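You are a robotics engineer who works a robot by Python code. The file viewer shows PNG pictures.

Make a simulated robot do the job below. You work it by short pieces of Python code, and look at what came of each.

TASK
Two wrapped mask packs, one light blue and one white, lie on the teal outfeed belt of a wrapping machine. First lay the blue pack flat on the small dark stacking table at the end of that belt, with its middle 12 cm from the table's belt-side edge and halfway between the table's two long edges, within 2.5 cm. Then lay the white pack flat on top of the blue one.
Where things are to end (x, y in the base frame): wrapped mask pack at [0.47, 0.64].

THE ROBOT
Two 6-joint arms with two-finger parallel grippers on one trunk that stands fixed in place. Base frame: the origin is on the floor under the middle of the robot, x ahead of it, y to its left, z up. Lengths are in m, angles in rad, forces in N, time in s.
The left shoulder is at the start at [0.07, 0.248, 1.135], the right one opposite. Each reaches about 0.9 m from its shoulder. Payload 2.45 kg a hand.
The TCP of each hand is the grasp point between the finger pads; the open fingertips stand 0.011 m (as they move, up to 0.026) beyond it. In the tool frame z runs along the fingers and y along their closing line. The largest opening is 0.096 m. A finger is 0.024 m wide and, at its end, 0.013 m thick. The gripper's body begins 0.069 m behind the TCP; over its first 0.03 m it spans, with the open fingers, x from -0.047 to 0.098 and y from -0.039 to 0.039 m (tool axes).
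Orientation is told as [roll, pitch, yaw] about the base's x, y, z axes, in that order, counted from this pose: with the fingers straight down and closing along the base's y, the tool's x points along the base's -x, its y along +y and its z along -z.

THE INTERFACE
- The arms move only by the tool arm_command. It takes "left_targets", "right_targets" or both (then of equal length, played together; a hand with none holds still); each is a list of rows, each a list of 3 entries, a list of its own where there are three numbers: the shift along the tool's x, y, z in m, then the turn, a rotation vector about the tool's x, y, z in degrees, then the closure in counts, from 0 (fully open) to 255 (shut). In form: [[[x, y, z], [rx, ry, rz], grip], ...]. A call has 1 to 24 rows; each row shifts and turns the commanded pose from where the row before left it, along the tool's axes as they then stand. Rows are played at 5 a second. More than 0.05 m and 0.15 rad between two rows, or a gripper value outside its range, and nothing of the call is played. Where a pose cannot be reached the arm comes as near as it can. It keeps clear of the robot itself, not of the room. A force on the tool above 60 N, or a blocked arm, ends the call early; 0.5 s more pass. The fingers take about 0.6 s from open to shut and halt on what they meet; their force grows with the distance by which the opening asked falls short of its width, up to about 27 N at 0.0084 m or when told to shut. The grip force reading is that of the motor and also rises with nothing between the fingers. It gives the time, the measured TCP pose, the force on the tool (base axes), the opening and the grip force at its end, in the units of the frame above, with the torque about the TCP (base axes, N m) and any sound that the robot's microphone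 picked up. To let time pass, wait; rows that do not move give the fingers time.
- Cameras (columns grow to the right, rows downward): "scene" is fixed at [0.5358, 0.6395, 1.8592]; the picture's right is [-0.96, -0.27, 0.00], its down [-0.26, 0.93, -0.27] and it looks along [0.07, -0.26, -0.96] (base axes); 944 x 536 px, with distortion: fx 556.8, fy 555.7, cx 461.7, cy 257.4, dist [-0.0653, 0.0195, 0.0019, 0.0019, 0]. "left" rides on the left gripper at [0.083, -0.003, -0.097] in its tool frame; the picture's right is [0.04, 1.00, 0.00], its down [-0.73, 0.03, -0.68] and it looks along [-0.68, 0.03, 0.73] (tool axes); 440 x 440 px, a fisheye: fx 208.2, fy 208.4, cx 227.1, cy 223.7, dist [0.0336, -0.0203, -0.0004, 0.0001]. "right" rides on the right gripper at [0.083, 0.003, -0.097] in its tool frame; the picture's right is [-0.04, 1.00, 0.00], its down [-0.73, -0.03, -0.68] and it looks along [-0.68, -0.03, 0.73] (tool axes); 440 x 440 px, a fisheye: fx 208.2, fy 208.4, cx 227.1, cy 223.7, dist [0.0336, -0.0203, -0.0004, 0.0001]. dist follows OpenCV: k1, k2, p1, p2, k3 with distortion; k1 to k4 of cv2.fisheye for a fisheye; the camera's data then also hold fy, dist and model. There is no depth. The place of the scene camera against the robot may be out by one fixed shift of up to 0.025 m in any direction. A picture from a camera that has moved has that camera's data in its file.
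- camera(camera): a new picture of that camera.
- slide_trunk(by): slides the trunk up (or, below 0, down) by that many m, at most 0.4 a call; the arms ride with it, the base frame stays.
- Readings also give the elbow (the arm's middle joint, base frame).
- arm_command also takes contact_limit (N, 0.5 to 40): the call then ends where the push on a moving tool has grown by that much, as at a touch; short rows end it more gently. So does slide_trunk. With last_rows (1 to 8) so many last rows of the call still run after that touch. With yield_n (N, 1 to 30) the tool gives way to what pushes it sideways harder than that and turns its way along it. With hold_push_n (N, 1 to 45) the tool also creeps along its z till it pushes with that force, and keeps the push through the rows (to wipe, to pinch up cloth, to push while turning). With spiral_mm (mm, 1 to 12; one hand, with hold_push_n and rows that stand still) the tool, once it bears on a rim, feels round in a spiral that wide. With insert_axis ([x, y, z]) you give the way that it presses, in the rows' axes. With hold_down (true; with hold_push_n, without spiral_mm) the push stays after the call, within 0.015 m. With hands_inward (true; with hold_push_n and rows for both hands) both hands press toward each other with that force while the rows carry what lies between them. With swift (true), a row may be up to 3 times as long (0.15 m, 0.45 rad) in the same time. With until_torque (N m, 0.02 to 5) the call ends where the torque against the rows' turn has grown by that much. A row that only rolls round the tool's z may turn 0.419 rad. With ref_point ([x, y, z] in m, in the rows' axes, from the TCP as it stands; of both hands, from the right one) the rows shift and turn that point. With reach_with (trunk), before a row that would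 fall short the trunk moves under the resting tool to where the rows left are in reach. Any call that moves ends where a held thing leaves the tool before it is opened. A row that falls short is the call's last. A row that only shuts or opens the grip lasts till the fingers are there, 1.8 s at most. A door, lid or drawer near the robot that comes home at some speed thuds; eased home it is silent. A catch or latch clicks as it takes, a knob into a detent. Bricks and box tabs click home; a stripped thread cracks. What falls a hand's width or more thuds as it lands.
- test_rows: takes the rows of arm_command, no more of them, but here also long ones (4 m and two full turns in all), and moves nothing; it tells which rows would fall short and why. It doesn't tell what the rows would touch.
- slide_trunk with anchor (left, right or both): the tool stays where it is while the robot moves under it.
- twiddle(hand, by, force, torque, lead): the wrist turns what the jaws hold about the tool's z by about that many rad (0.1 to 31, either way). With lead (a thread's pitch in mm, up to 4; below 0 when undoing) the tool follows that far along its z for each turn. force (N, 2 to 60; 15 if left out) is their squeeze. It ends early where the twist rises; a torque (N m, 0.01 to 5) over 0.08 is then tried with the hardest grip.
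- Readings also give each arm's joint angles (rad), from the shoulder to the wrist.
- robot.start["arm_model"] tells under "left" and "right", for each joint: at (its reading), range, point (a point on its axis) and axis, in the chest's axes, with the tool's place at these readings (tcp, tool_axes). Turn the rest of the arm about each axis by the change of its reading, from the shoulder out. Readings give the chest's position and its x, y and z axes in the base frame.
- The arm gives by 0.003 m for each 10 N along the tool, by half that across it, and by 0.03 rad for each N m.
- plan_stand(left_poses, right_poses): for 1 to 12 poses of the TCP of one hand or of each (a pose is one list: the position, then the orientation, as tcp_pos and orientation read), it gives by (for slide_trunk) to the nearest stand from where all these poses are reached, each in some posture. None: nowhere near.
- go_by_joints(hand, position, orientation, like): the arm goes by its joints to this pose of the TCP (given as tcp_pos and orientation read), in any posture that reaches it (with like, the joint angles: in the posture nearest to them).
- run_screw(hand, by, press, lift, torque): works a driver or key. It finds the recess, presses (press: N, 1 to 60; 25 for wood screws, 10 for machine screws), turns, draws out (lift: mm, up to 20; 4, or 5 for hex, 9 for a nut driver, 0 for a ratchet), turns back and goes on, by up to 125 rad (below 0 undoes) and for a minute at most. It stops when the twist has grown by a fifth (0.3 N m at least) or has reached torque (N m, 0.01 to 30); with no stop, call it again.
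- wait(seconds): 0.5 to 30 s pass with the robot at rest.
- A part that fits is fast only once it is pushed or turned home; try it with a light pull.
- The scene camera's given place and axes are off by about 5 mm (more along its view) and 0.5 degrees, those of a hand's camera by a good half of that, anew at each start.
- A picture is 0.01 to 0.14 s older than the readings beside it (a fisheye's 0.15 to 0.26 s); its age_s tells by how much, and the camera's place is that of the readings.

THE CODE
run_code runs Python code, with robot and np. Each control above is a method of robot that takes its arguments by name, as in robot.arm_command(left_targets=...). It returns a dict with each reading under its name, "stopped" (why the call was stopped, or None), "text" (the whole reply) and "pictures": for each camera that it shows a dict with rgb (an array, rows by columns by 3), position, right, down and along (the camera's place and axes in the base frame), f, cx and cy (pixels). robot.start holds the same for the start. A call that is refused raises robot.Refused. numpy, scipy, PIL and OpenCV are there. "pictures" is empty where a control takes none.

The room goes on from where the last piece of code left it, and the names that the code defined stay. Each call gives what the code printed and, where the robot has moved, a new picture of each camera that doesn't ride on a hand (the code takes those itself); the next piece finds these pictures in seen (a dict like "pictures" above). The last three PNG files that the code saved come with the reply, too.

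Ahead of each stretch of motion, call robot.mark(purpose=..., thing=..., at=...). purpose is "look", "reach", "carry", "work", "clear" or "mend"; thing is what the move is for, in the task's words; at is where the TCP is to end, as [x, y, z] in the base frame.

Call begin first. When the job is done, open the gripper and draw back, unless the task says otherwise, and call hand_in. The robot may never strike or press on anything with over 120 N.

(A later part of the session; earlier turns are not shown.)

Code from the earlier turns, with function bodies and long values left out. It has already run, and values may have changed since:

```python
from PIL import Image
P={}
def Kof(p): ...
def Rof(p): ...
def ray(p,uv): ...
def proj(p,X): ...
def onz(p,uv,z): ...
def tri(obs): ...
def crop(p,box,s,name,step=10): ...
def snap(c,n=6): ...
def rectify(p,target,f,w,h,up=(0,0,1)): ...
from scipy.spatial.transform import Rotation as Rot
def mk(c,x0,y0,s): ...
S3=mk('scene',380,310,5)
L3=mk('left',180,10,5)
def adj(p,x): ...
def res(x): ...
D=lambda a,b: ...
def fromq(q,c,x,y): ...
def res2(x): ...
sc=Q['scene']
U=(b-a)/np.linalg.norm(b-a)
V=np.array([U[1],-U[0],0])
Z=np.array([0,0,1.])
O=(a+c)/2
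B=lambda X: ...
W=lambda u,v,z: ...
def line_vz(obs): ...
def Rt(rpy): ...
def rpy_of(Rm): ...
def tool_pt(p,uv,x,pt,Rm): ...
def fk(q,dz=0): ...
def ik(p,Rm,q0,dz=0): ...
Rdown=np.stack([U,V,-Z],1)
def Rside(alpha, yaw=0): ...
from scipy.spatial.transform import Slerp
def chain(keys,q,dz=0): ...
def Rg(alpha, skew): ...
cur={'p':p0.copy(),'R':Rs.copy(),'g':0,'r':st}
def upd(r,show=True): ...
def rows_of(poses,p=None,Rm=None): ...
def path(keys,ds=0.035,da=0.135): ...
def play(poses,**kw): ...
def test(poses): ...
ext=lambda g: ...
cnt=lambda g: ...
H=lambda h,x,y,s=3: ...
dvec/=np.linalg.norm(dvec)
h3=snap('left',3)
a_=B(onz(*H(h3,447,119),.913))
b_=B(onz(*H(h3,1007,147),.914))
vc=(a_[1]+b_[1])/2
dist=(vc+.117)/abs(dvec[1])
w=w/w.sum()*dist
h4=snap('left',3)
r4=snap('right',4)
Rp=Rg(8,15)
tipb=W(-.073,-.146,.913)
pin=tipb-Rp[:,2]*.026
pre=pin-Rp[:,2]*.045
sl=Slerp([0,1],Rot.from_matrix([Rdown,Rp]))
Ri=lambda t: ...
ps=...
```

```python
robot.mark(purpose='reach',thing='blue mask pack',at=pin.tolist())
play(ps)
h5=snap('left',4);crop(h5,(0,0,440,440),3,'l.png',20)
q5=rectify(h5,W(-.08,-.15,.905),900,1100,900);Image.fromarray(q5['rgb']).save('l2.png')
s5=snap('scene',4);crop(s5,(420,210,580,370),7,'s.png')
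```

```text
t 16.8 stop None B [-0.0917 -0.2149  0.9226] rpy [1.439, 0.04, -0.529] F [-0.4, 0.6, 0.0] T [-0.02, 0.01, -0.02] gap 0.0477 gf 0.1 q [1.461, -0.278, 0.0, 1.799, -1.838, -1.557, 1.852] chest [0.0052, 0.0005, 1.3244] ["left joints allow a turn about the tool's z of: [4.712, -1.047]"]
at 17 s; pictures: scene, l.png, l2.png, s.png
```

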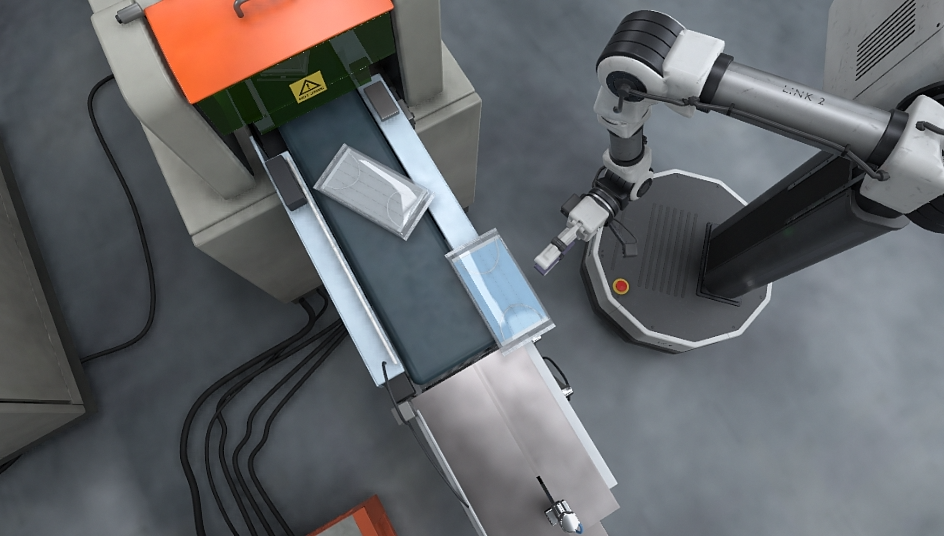

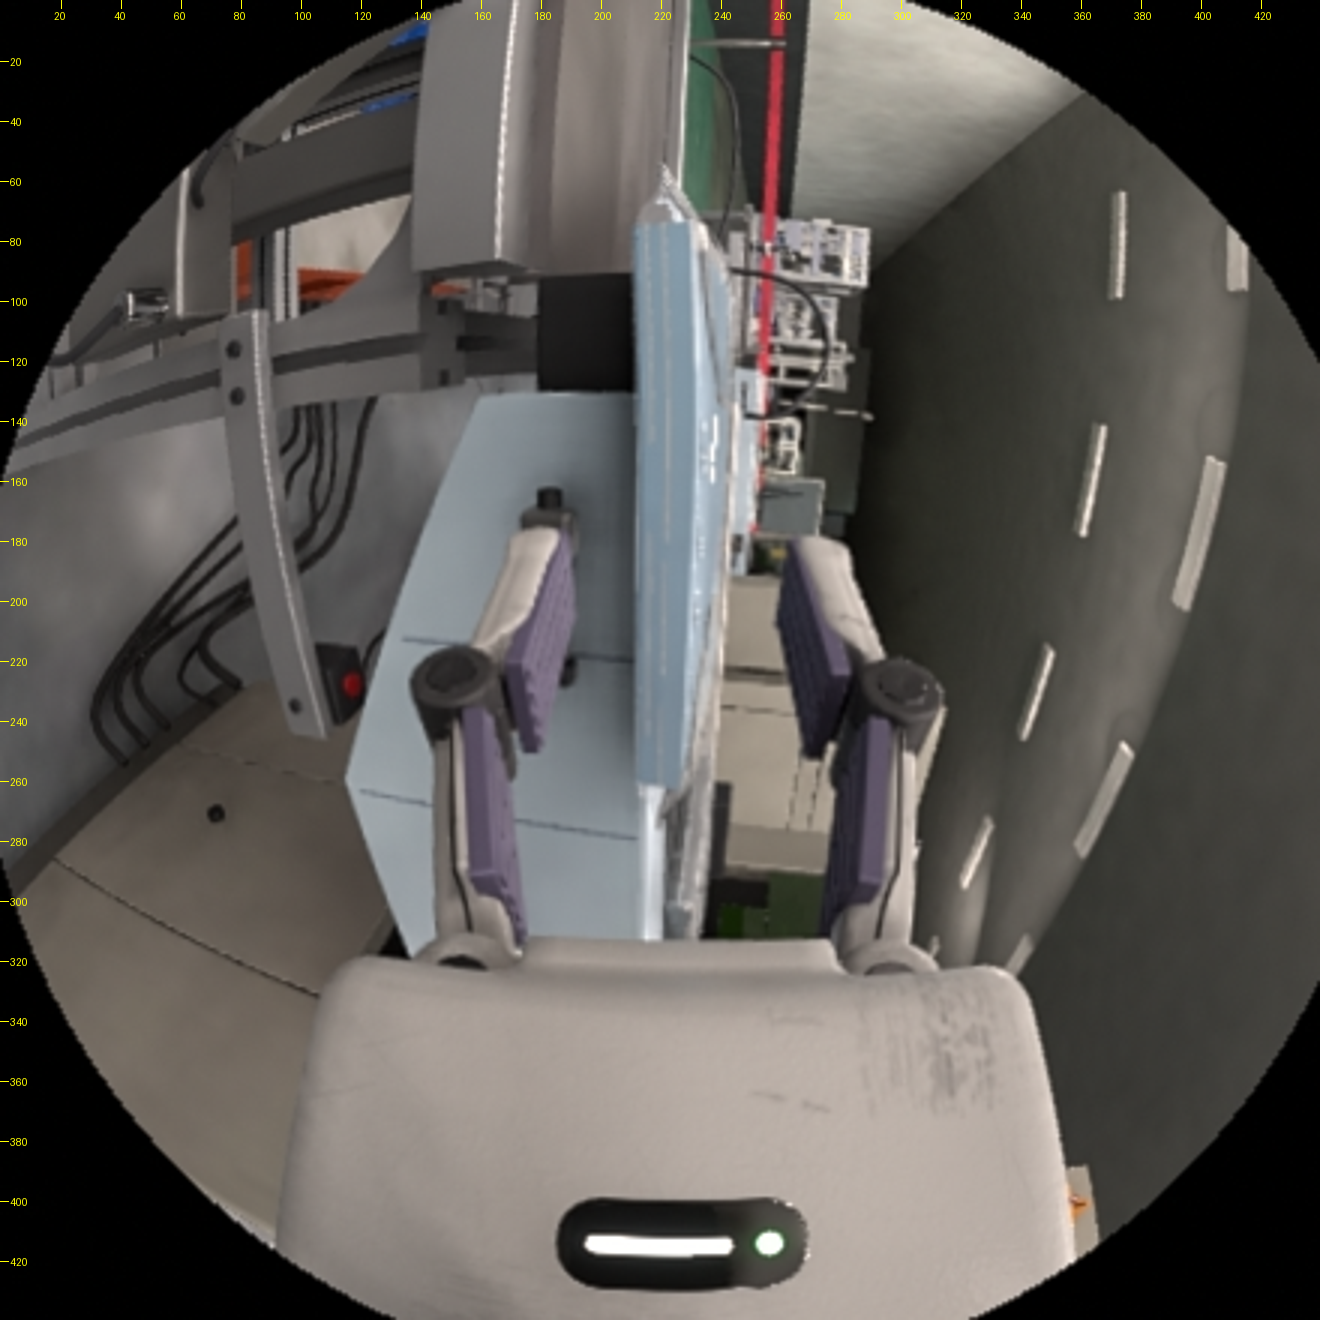

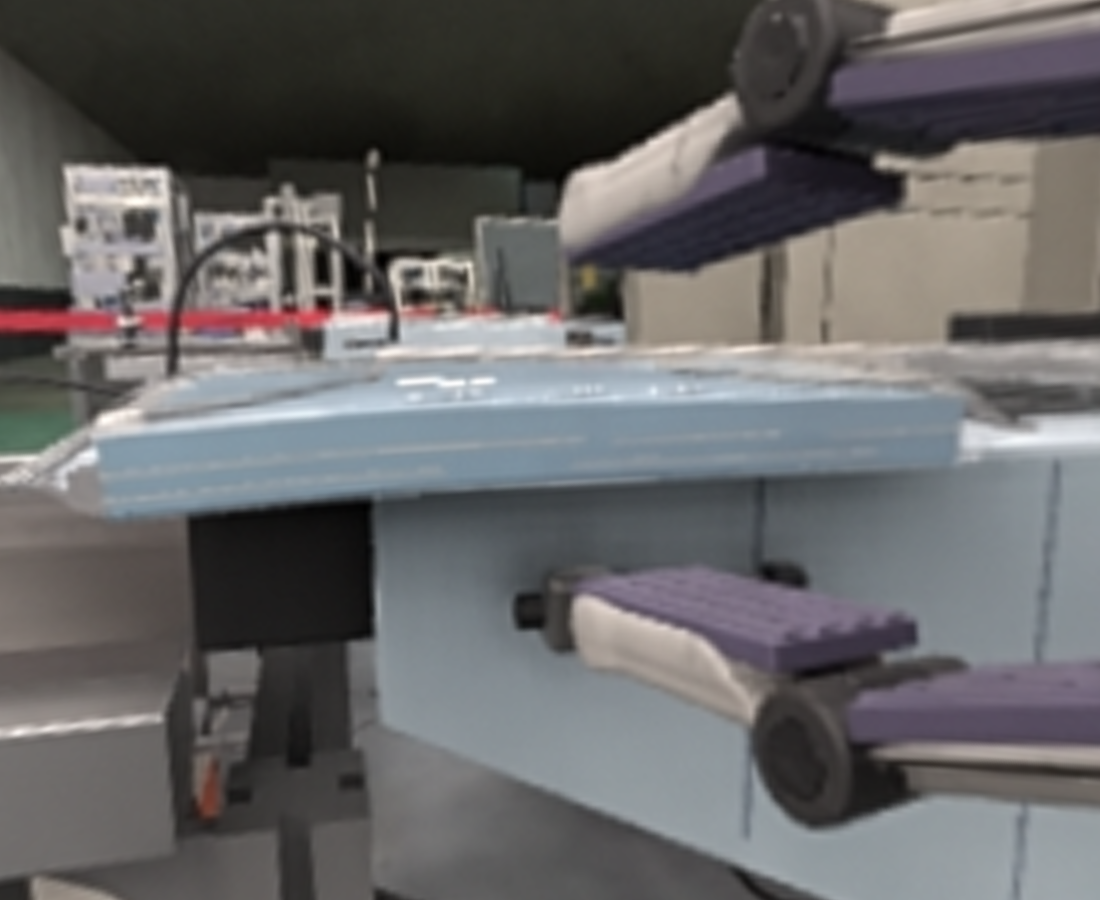

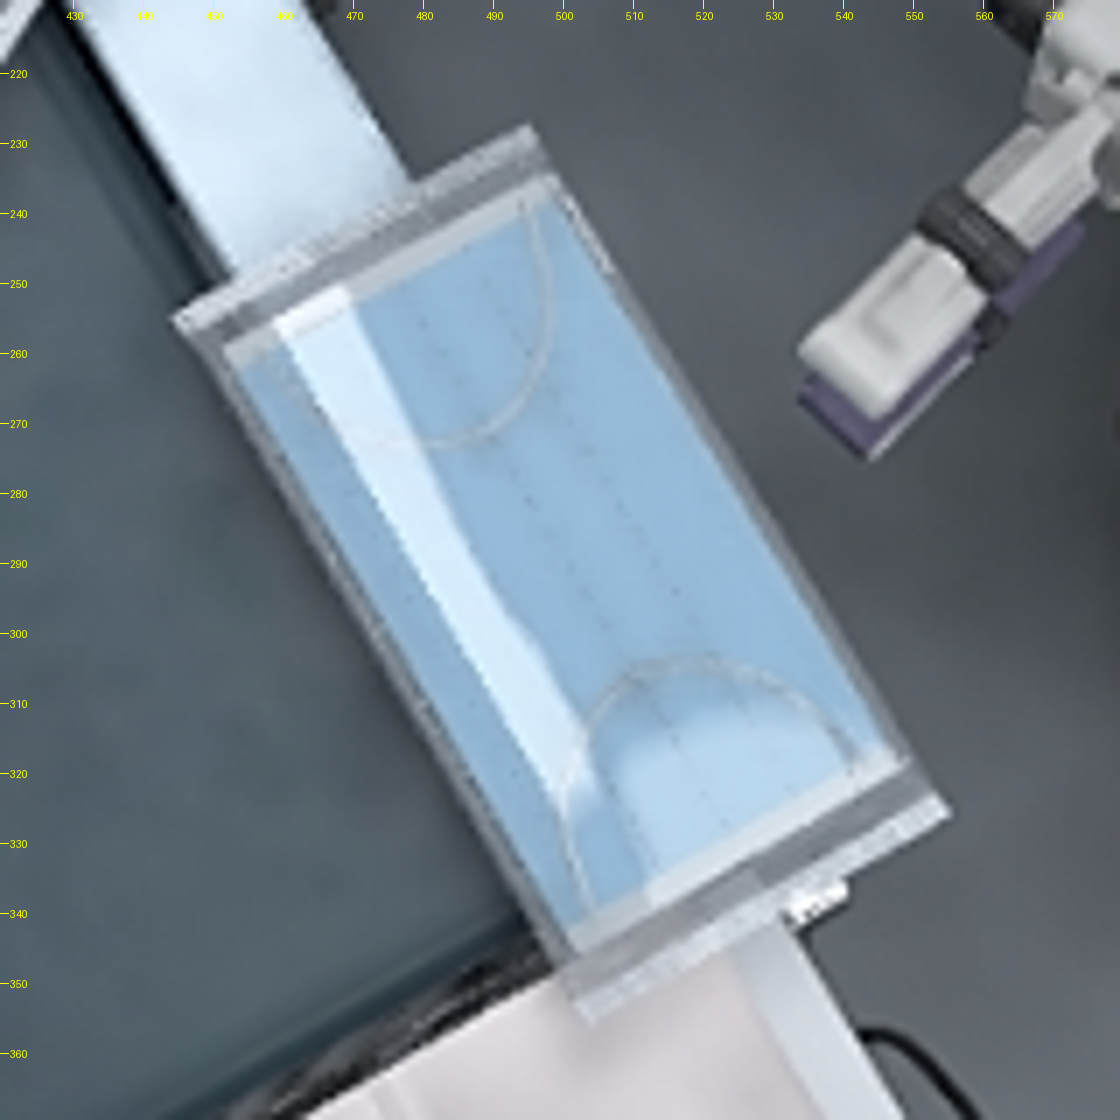

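```python
def onv(p,uv,v):
    o,d=ray(p,uv);return o+d*(v-(o-O)@V)/(d@V)
S5=mk('scene',420,210,7)
for n,xy,z in [('up near',(530,122),.91),('up far',(172,320),.912),('dn near',(952,813),.905),('dn far',(590,1025),.91)]: print(n,B(onz(sc,S5(*xy)[1],z)).round(4))
for n,o in dict(m_dn=[(sc,S5(905,762)[1]),(q5,(100,437))],m_up=[(sc,S5(548,170)[1]),(q5,(962,396))]).items():
    X,e=tri(o);print(n,B(X).round(4),np.round(e,4))
for n,xy,v in [('top',(560,408),-.162),('bot',(560,486),-.162),('nut top',(548,568),-.148),('nut bot',(548,650),-.148),('bolt end',(515,610),-.145),('frame top',(1055,458),-.136),('frame end',(375,600),-.136),('flange',(160,718),-.132),('tab',(190,672),-.112)]: print(n,B(onv(q5,xy,v)).round(4))
```

```text
up near [-0.1886 -0.1682  0.91  ]
up far [-0.1867 -0.0614  0.912 ]
dn near [ 0.0174 -0.1691  0.905 ]
dn far [ 0.0183 -0.0637  0.91  ]
m_dn [ 0.0013 -0.1641  0.9122] [0.0001 0.0001]
m_up [-0.1711 -0.1623  0.9161] [0.0029 0.0029]
top [-0.0791 -0.162   0.9149]
bot [-0.0791 -0.162   0.8997]
nut top [-0.08   -0.148   0.8794]
nut bot [-0.08   -0.148   0.8612]
bolt end [-0.0735 -0.145   0.8697]
frame top [-0.2174 -0.136   0.8959]
frame end [-0.0443 -0.136   0.8713]
flange [ 0.0013 -0.132   0.8474]
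tab [-0.002  -0.112   0.8493]
at 17 s; pictures: none, as the robot has not moved
```

```python
tipb=W(-.075,-.1435,.9095); pin=tipb-Rp[:,2]*.026
hz=Rp[:,2]*[1,1,0];hz/=np.linalg.norm(hz)
robot.mark(purpose='reach',thing='blue mask pack',at=pin.tolist())
ps=[(pin-hz*.042+Z*.005,Rp,cnt(.048)),(pin-hz*.033+Z*.001,Rp,cnt(.044)),(pin-hz*.022,Rp,cnt(.04)),(pin-hz*.013,Rp,cnt(.034)),(pin-hz*.007,Rp,cnt(.029)),(pin-hz*.002,Rp,cnt(.029)),(pin,Rp,cnt(.029)),(pin,Rp,cnt(.022)),(pin,Rp,cnt(.0125))]
play(ps)
h6=snap('left',4)
q6=rectify(h6,W(-.08,-.14,.905),600,1200,800);Image.fromarray(q6['rgb']).save('l2.png')
s6=snap('scene',4);crop(s6,(420,210,580,370),7,'s.png')
```

```text
t 19.3 stop None B [-0.0821 -0.1684  0.9129] rpy [1.429, 0.039, -0.529] F [-0.4, -1.0, 1.0] T [0.04, -0.03, 0.01] gap 0.0131 gf 3.3 q [1.456, -0.145, 0.0, 1.737, -1.967, -1.557, 1.789] chest [0.0051, 0.0004, 1.3244] ["left joints allow a turn about the tool's z of: [4.712, -1.222]"]
at 20 s; pictures: scene, l2.png, s.png
```

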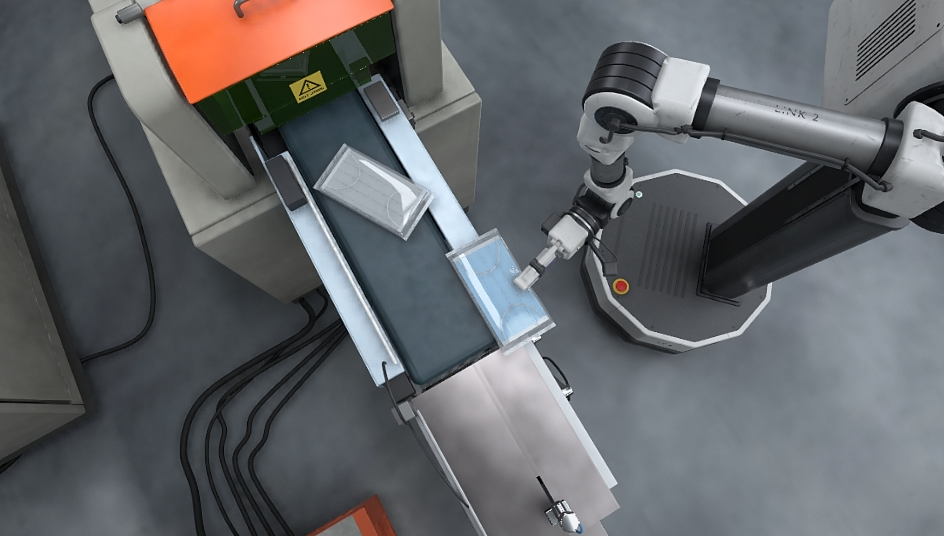

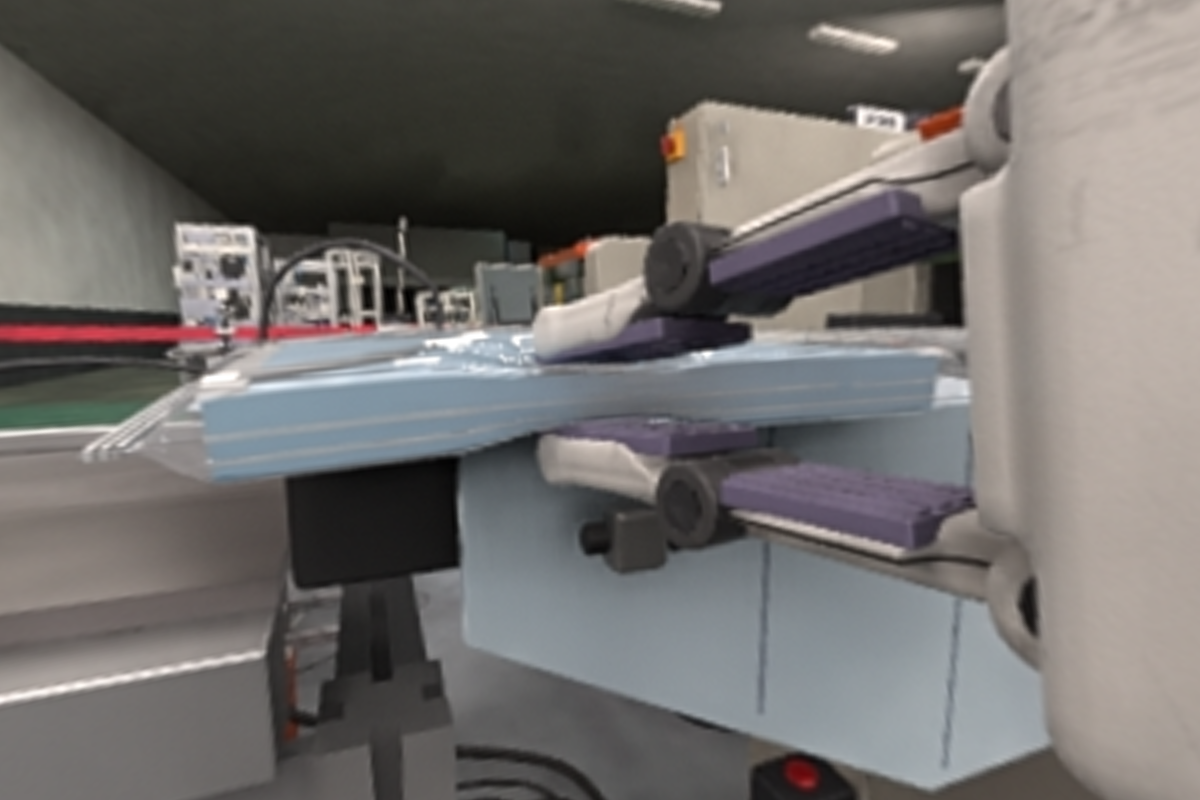

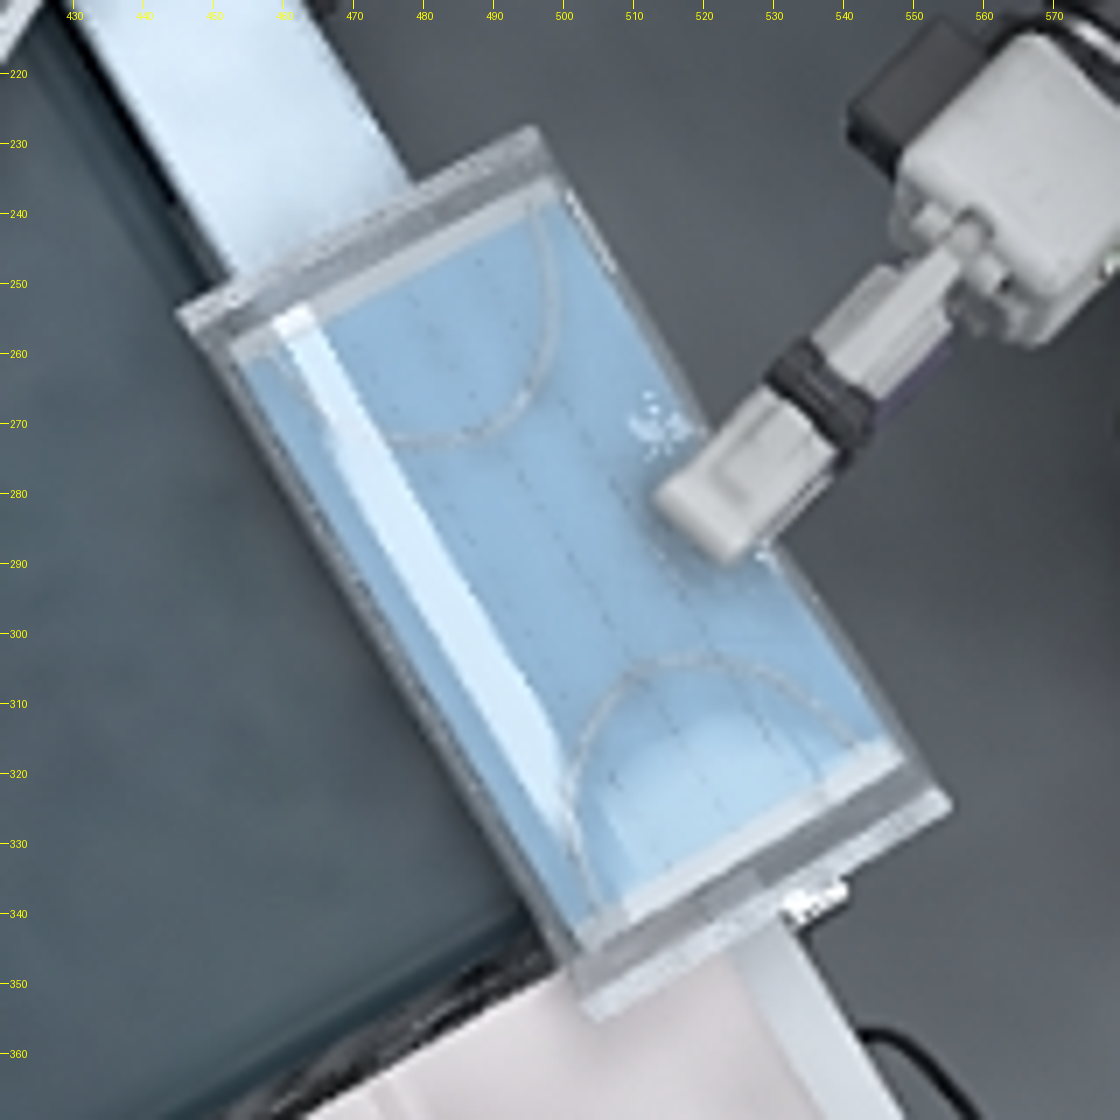

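```python
off_b=np.array([-.085,-.1165])-B(cur['p'])[:2];print(off_b)
robot.mark(purpose='carry',thing='blue mask pack',at=W(.12-off_b[0],.002-off_b[1],.885).tolist())
g=cnt(.0075);p=cur['p']
ps=[(p,Rp,g),(p+Z*.006,Rp,g),(p+Z*.018+V*.004,Rp,g),(p+Z*.032+V*.012+U*.004,Rp,g),(p+Z*.043+V*.022+U*.012,Rp,g),(p+Z*.048+V*.028+U*.02,Rp,g)]
play(ps)
h7=snap('left',4)
def view(h,name='l2.png',f=520):
    q=rectify(h,cur['p']+V*.045+U*.02-Z*.02,f,1300,800);Image.fromarray(q['rgb']).save(name);return q
q7=view(h7)
s7=snap('scene',4);crop(s7,(420,220,600,400),6,'s.png')
```

```text
[-0.00286511  0.05187892]
t 21.8 stop None B [-0.0627 -0.1394  0.9584] rpy [1.435, 0.031, -0.537] F [0.1, 0.2, 0.2] T [-0.03, 0.02, -0.04] gap 0.0092 gf 7.0 q [1.573, -0.054, 0.0, 1.873, -2.066, -1.58, 1.806] chest [0.0053, 0.0007, 1.3244] ["left joints allow a turn about the tool's z of: [4.712, -1.222]"]
at 23 s; pictures: scene, l2.png, s.png
```

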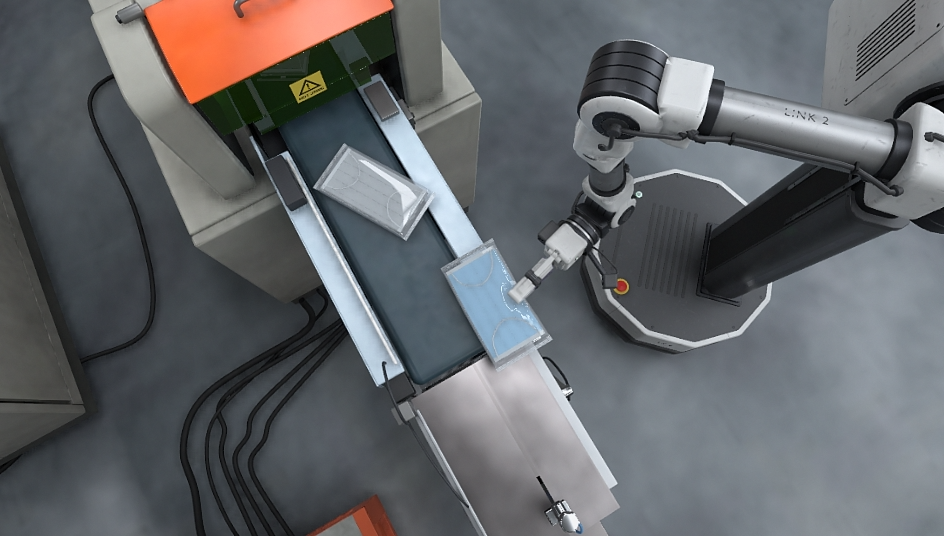

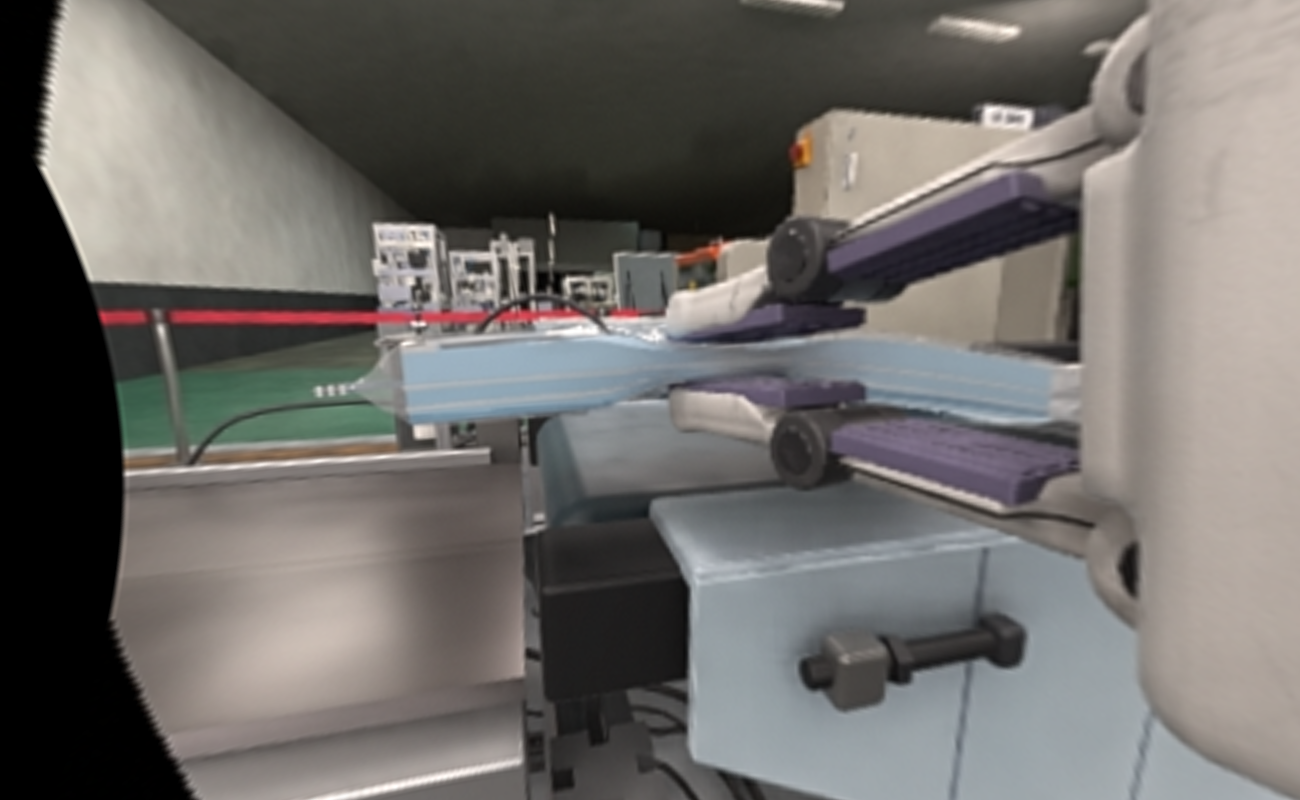

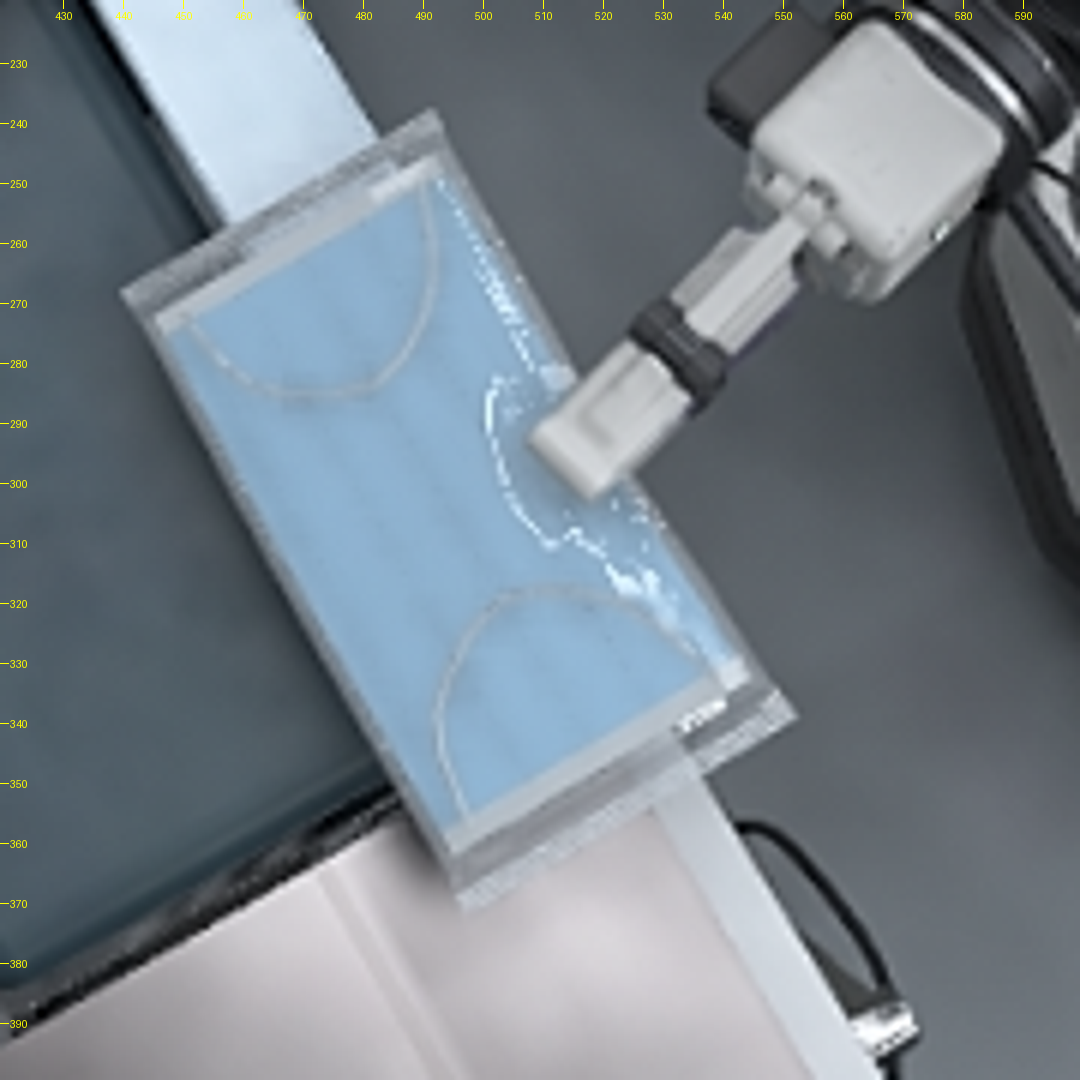

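```python
X,e=tri([(q7,(523,678)),(q5,(190,672)),(P['left'],L3(148,612)[1]),(sc,S3(698,137)[1])]);print(B(X),e)
print(B(onv(q7,(521,465),.112)))
Rl=Rg(18,15)
lay=W(.123,-.049,.882)
ps=path([(W(.0,-.11,.966),Rp,g),(W(.10,-.06,.958),Rg(11,15),g),(W(.121,-.05,.935),Rg(15,15),g),(W(.123,-.049,.915),Rg(16,15),g)],ds=.028);test(ps+[(lay,Rl,g),(W(.12,-.075,.915),Rg(35,15),g)])
play(ps)
h8=snap('left',4);q8=view(h8)
s8=snap('scene',4);crop(s8,(400,320,640,536),5,'s.png')
```

```text
[ 7.46876379e-05 -1.10905931e-01  8.52394171e-01] [np.float64(0.0042473319331806335), np.float64(0.003851640463768997), np.float64(0.0016101606500228377), np.float64(0.0015663453291106504)]
[0.00374449 0.112      0.85503992]
12 every row is in reach
t 27.2 stop None B [ 0.1236 -0.0475  0.9156] rpy [1.306, 0.072, -0.539] F [-0.3, -0.8, -0.3] T [0.0, 0.03, -0.01] gap 0.0092 gf 6.9 q [1.522, 0.59, 0.0, 1.833, -2.704, -1.569, 1.653] chest [0.0064, 0.0021, 1.3247] ["left joints allow a turn about the tool's z of: [4.538, -1.222]"]
at 28 s; pictures: scene, l2.png, s.png
```

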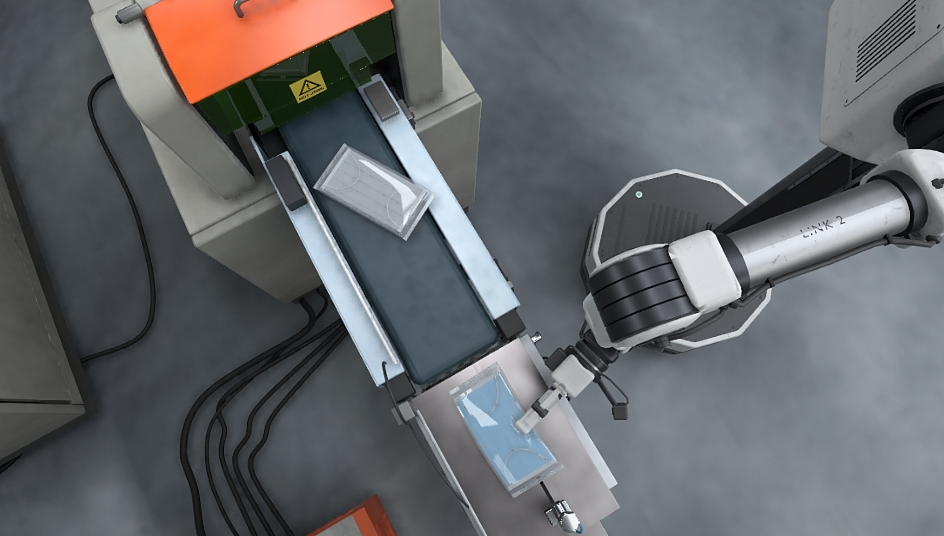

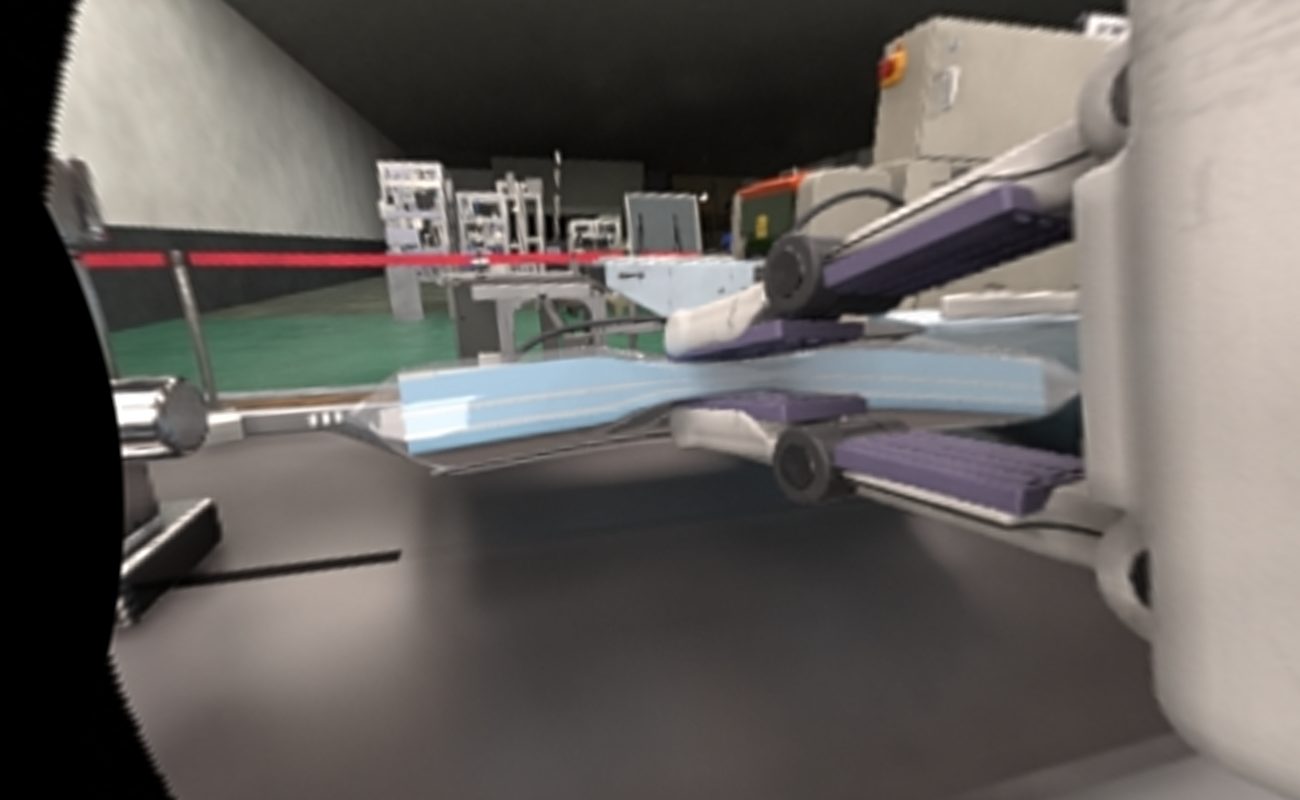

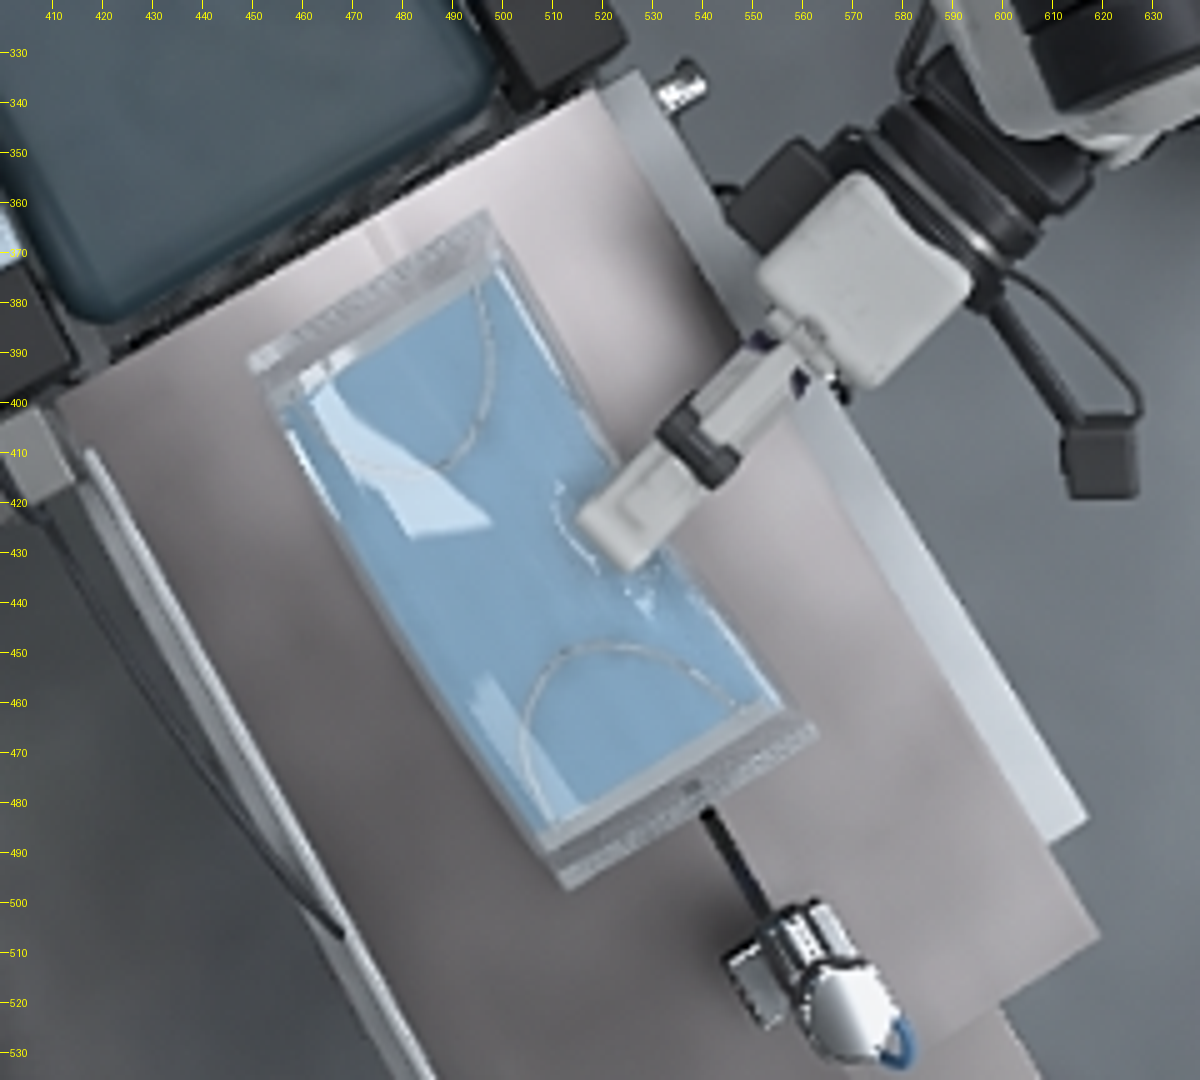

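```python
S8=mk('scene',400,320,5)
X,e=tri([(q8,(401,554)),(P['left'],L3(872,441)[1]),(sc,S3(790,832)[1])]);print('slot',B(X),np.round(e,4))
X,e=tri([(q8,(307,420)),(sc,S8(822,735)[1])]);print('dn near',B(X),np.round(e,4))
X,e=tri([(q8,(430,473)),(sc,S8(568,892)[1])]);print('dn far',B(X),np.round(e,4))
print('up near',B(onz(sc,S8(487,208)[1],.90)),'up far',B(onz(sc,S8(246,358)[1],.866)))
print('table',[B(onz(sc,S8(*xy)[1],.855)).round(4) for xy in [(596,88),(53,398),(1101,936)]])
print('given',B(np.array([.47,.64,0])))
```

```text
slot [ 0.22078522 -0.01675628  0.85882761] [0.0004 0.0012 0.0008]
dn near [ 0.22068514 -0.05766861  0.91305579] [0.0004 0.0004]
dn far [0.22545005 0.03846307 0.85993248] [0.0041 0.0041]
up near [ 0.0196353  -0.05017798  0.9       ] up far [0.02175737 0.04609428 0.866     ]
table [array([ 1.000e-04, -1.112e-01,  8.550e-01]), array([1.000e-04, 1.121e-01, 8.550e-01]), array([ 0.3331, -0.1122,  0.855 ])]
given [0.11837313 0.00715383 0.        ]
at 28 s; pictures: none, as the robot has not moved
```

```python
lay=W(.122,-.043,.887)
robot.mark(purpose='carry',thing='blue mask pack',at=lay.tolist())
ps=path([(lay,Rl,g)],ds=.007)
play(ps,contact_limit=4)
h9=snap('left',4);q9=view(h9)
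s9=snap('scene',4);crop(s9,(400,320,640,536),5,'s.png')
```

```text
t 29.8 stop None B [ 0.1221 -0.0451  0.887 ] rpy [1.262, 0.077, -0.538] F [0.2, 0.1, 0.8] T [0.0, 0.0, -0.05] gap 0.0092 gf 6.6 q [1.466, 0.557, 0.0, 1.754, -2.684, -1.484, 1.67] chest [0.0062, 0.0022, 1.3247] ["left joints allow a turn about the tool's z of: [4.538, -1.222]"]
at 30 s; pictures: scene, l2.png, s.png
```

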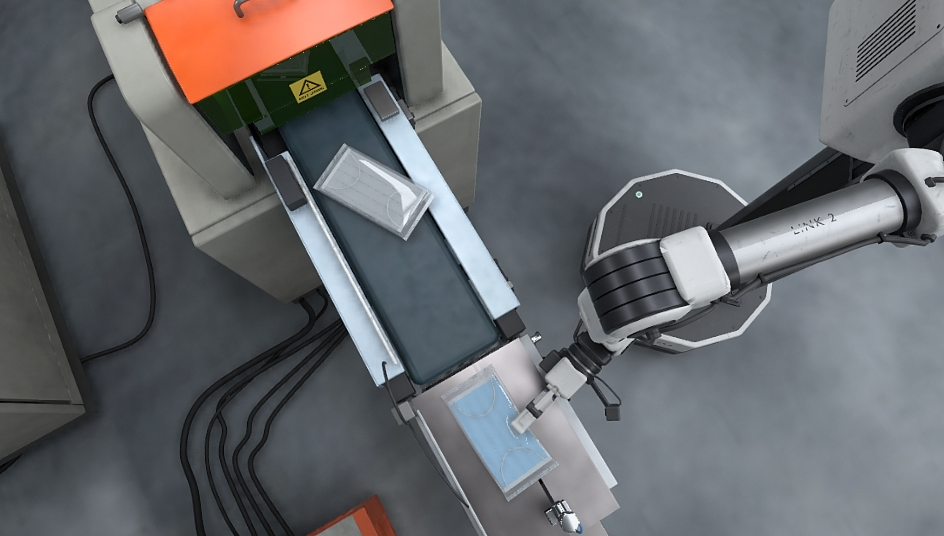

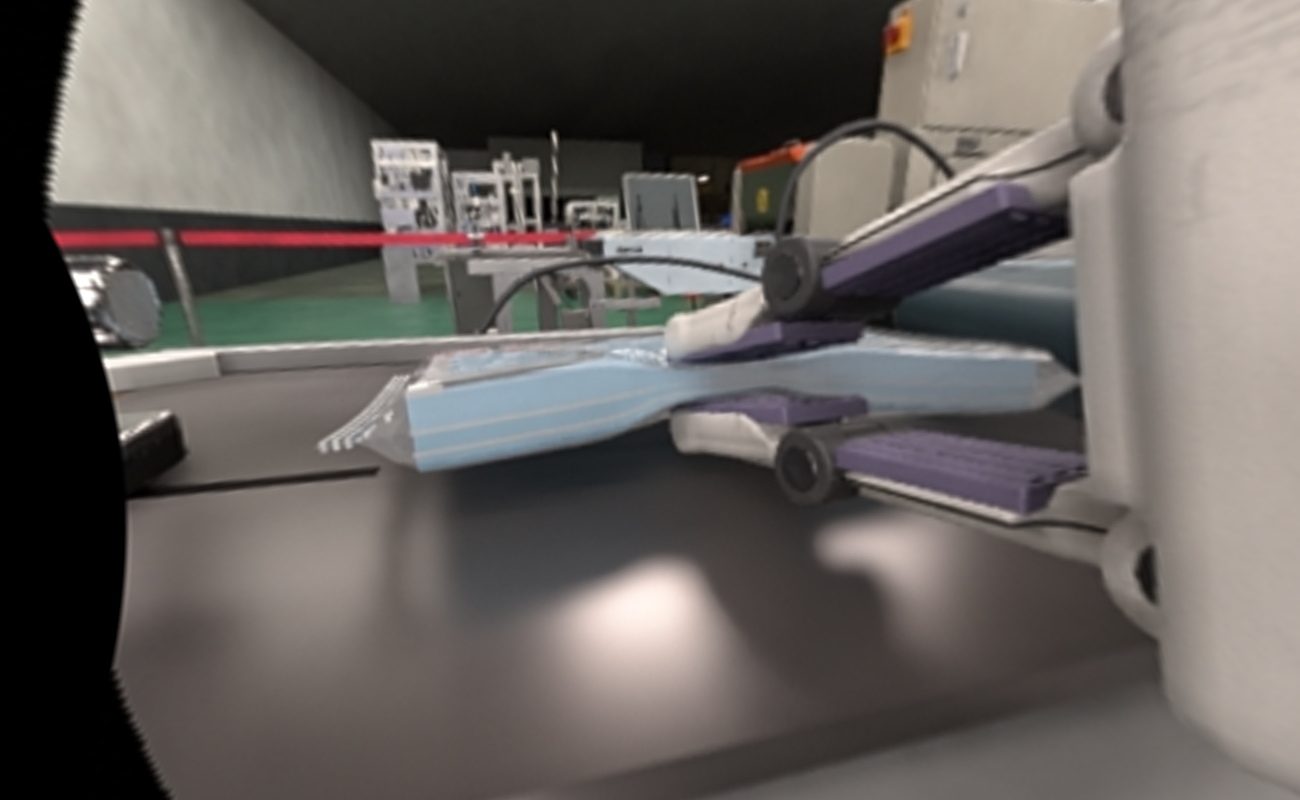

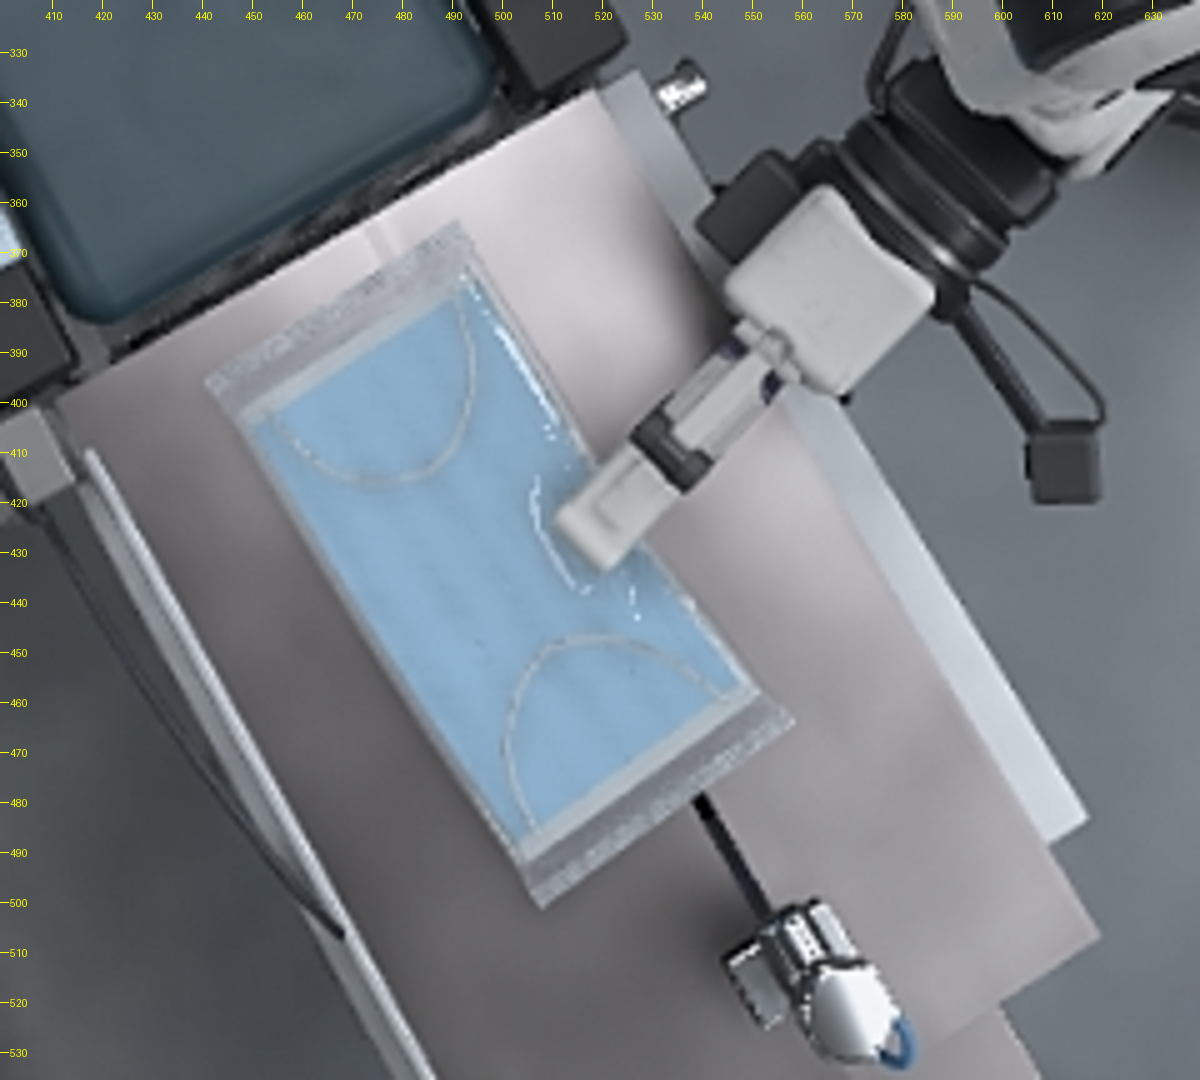

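```python
print([B(onz(sc,S8(*xy)[1],z)).round(4) for xy,z in [((457,219),.877),((203,381),.867),((541,910),.867),((797,720),.877)]])
def release(a0,skew,yaw=0,dz=0):
    g0=cur['r']['left_finger_gap']; lt=cur['p']+cur['R']@[0,-g0/2,ext(g0)]
    Rz=Rot.from_rotvec(Z*np.radians(yaw)).as_matrix()
    gaps=[.016,.024,.032,.040,.046,.046,.046,.046,.046,.046]
    al=np.minimum(a0+np.array([1,4,8,12,15,17,17,17,17,17]),36)
    dv=[0,0,0,-.002,-.006,-.013,-.022,-.032,-.041,-.046]
    dzs=[0,0,0,0,0,0,0,0,.002,.006]
    gl=[cur['g']]+[cnt(x) for x in gaps[:-1]];out=[]
    for gp,a,v,z,gc in zip(gaps,al,dv,dzs,gl):
        Rm=Rz@Rg(a,skew);out.append((lt+Rz@V*v+Z*(z+dz)-Rm@[0,-gp/2,ext(gp)],Rm,gc))
    return out
ps=release(18,15);t=robot.test_rows(left_targets=rows_of(ps))['text'];print(t)
if t.startswith('every'):
    robot.mark(purpose='clear',thing='blue mask pack',at=ps[-1][0].tolist())
    play(ps)
    h10=snap('left',4);q10=view(h10)
    s10=snap('scene',4);crop(s10,(400,320,640,536),5,'s.png')
```

```text
[array([ 0.0168, -0.0415,  0.877 ]), array([0.0213, 0.063 , 0.867 ]), array([0.2288, 0.0488, 0.867 ]), array([ 0.2181, -0.0569,  0.877 ])]
every row is in reach
t 32.8 stop None B [ 0.1211 -0.0752  0.9147] rpy [0.978, 0.152, -0.579] F [-0.4, -0.3, -0.1] T [-0.01, 0.04, 0.0] gap 0.0457 gf 0.1 q [1.717, 0.709, 0.0, 1.99, -2.752, -1.309, 1.424] chest [0.0057, 0.0027, 1.3248] ["left joints allow a turn about the tool's z of: [4.363, -1.571]"]
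at 33 s; pictures: scene, l2.png, s.png
```

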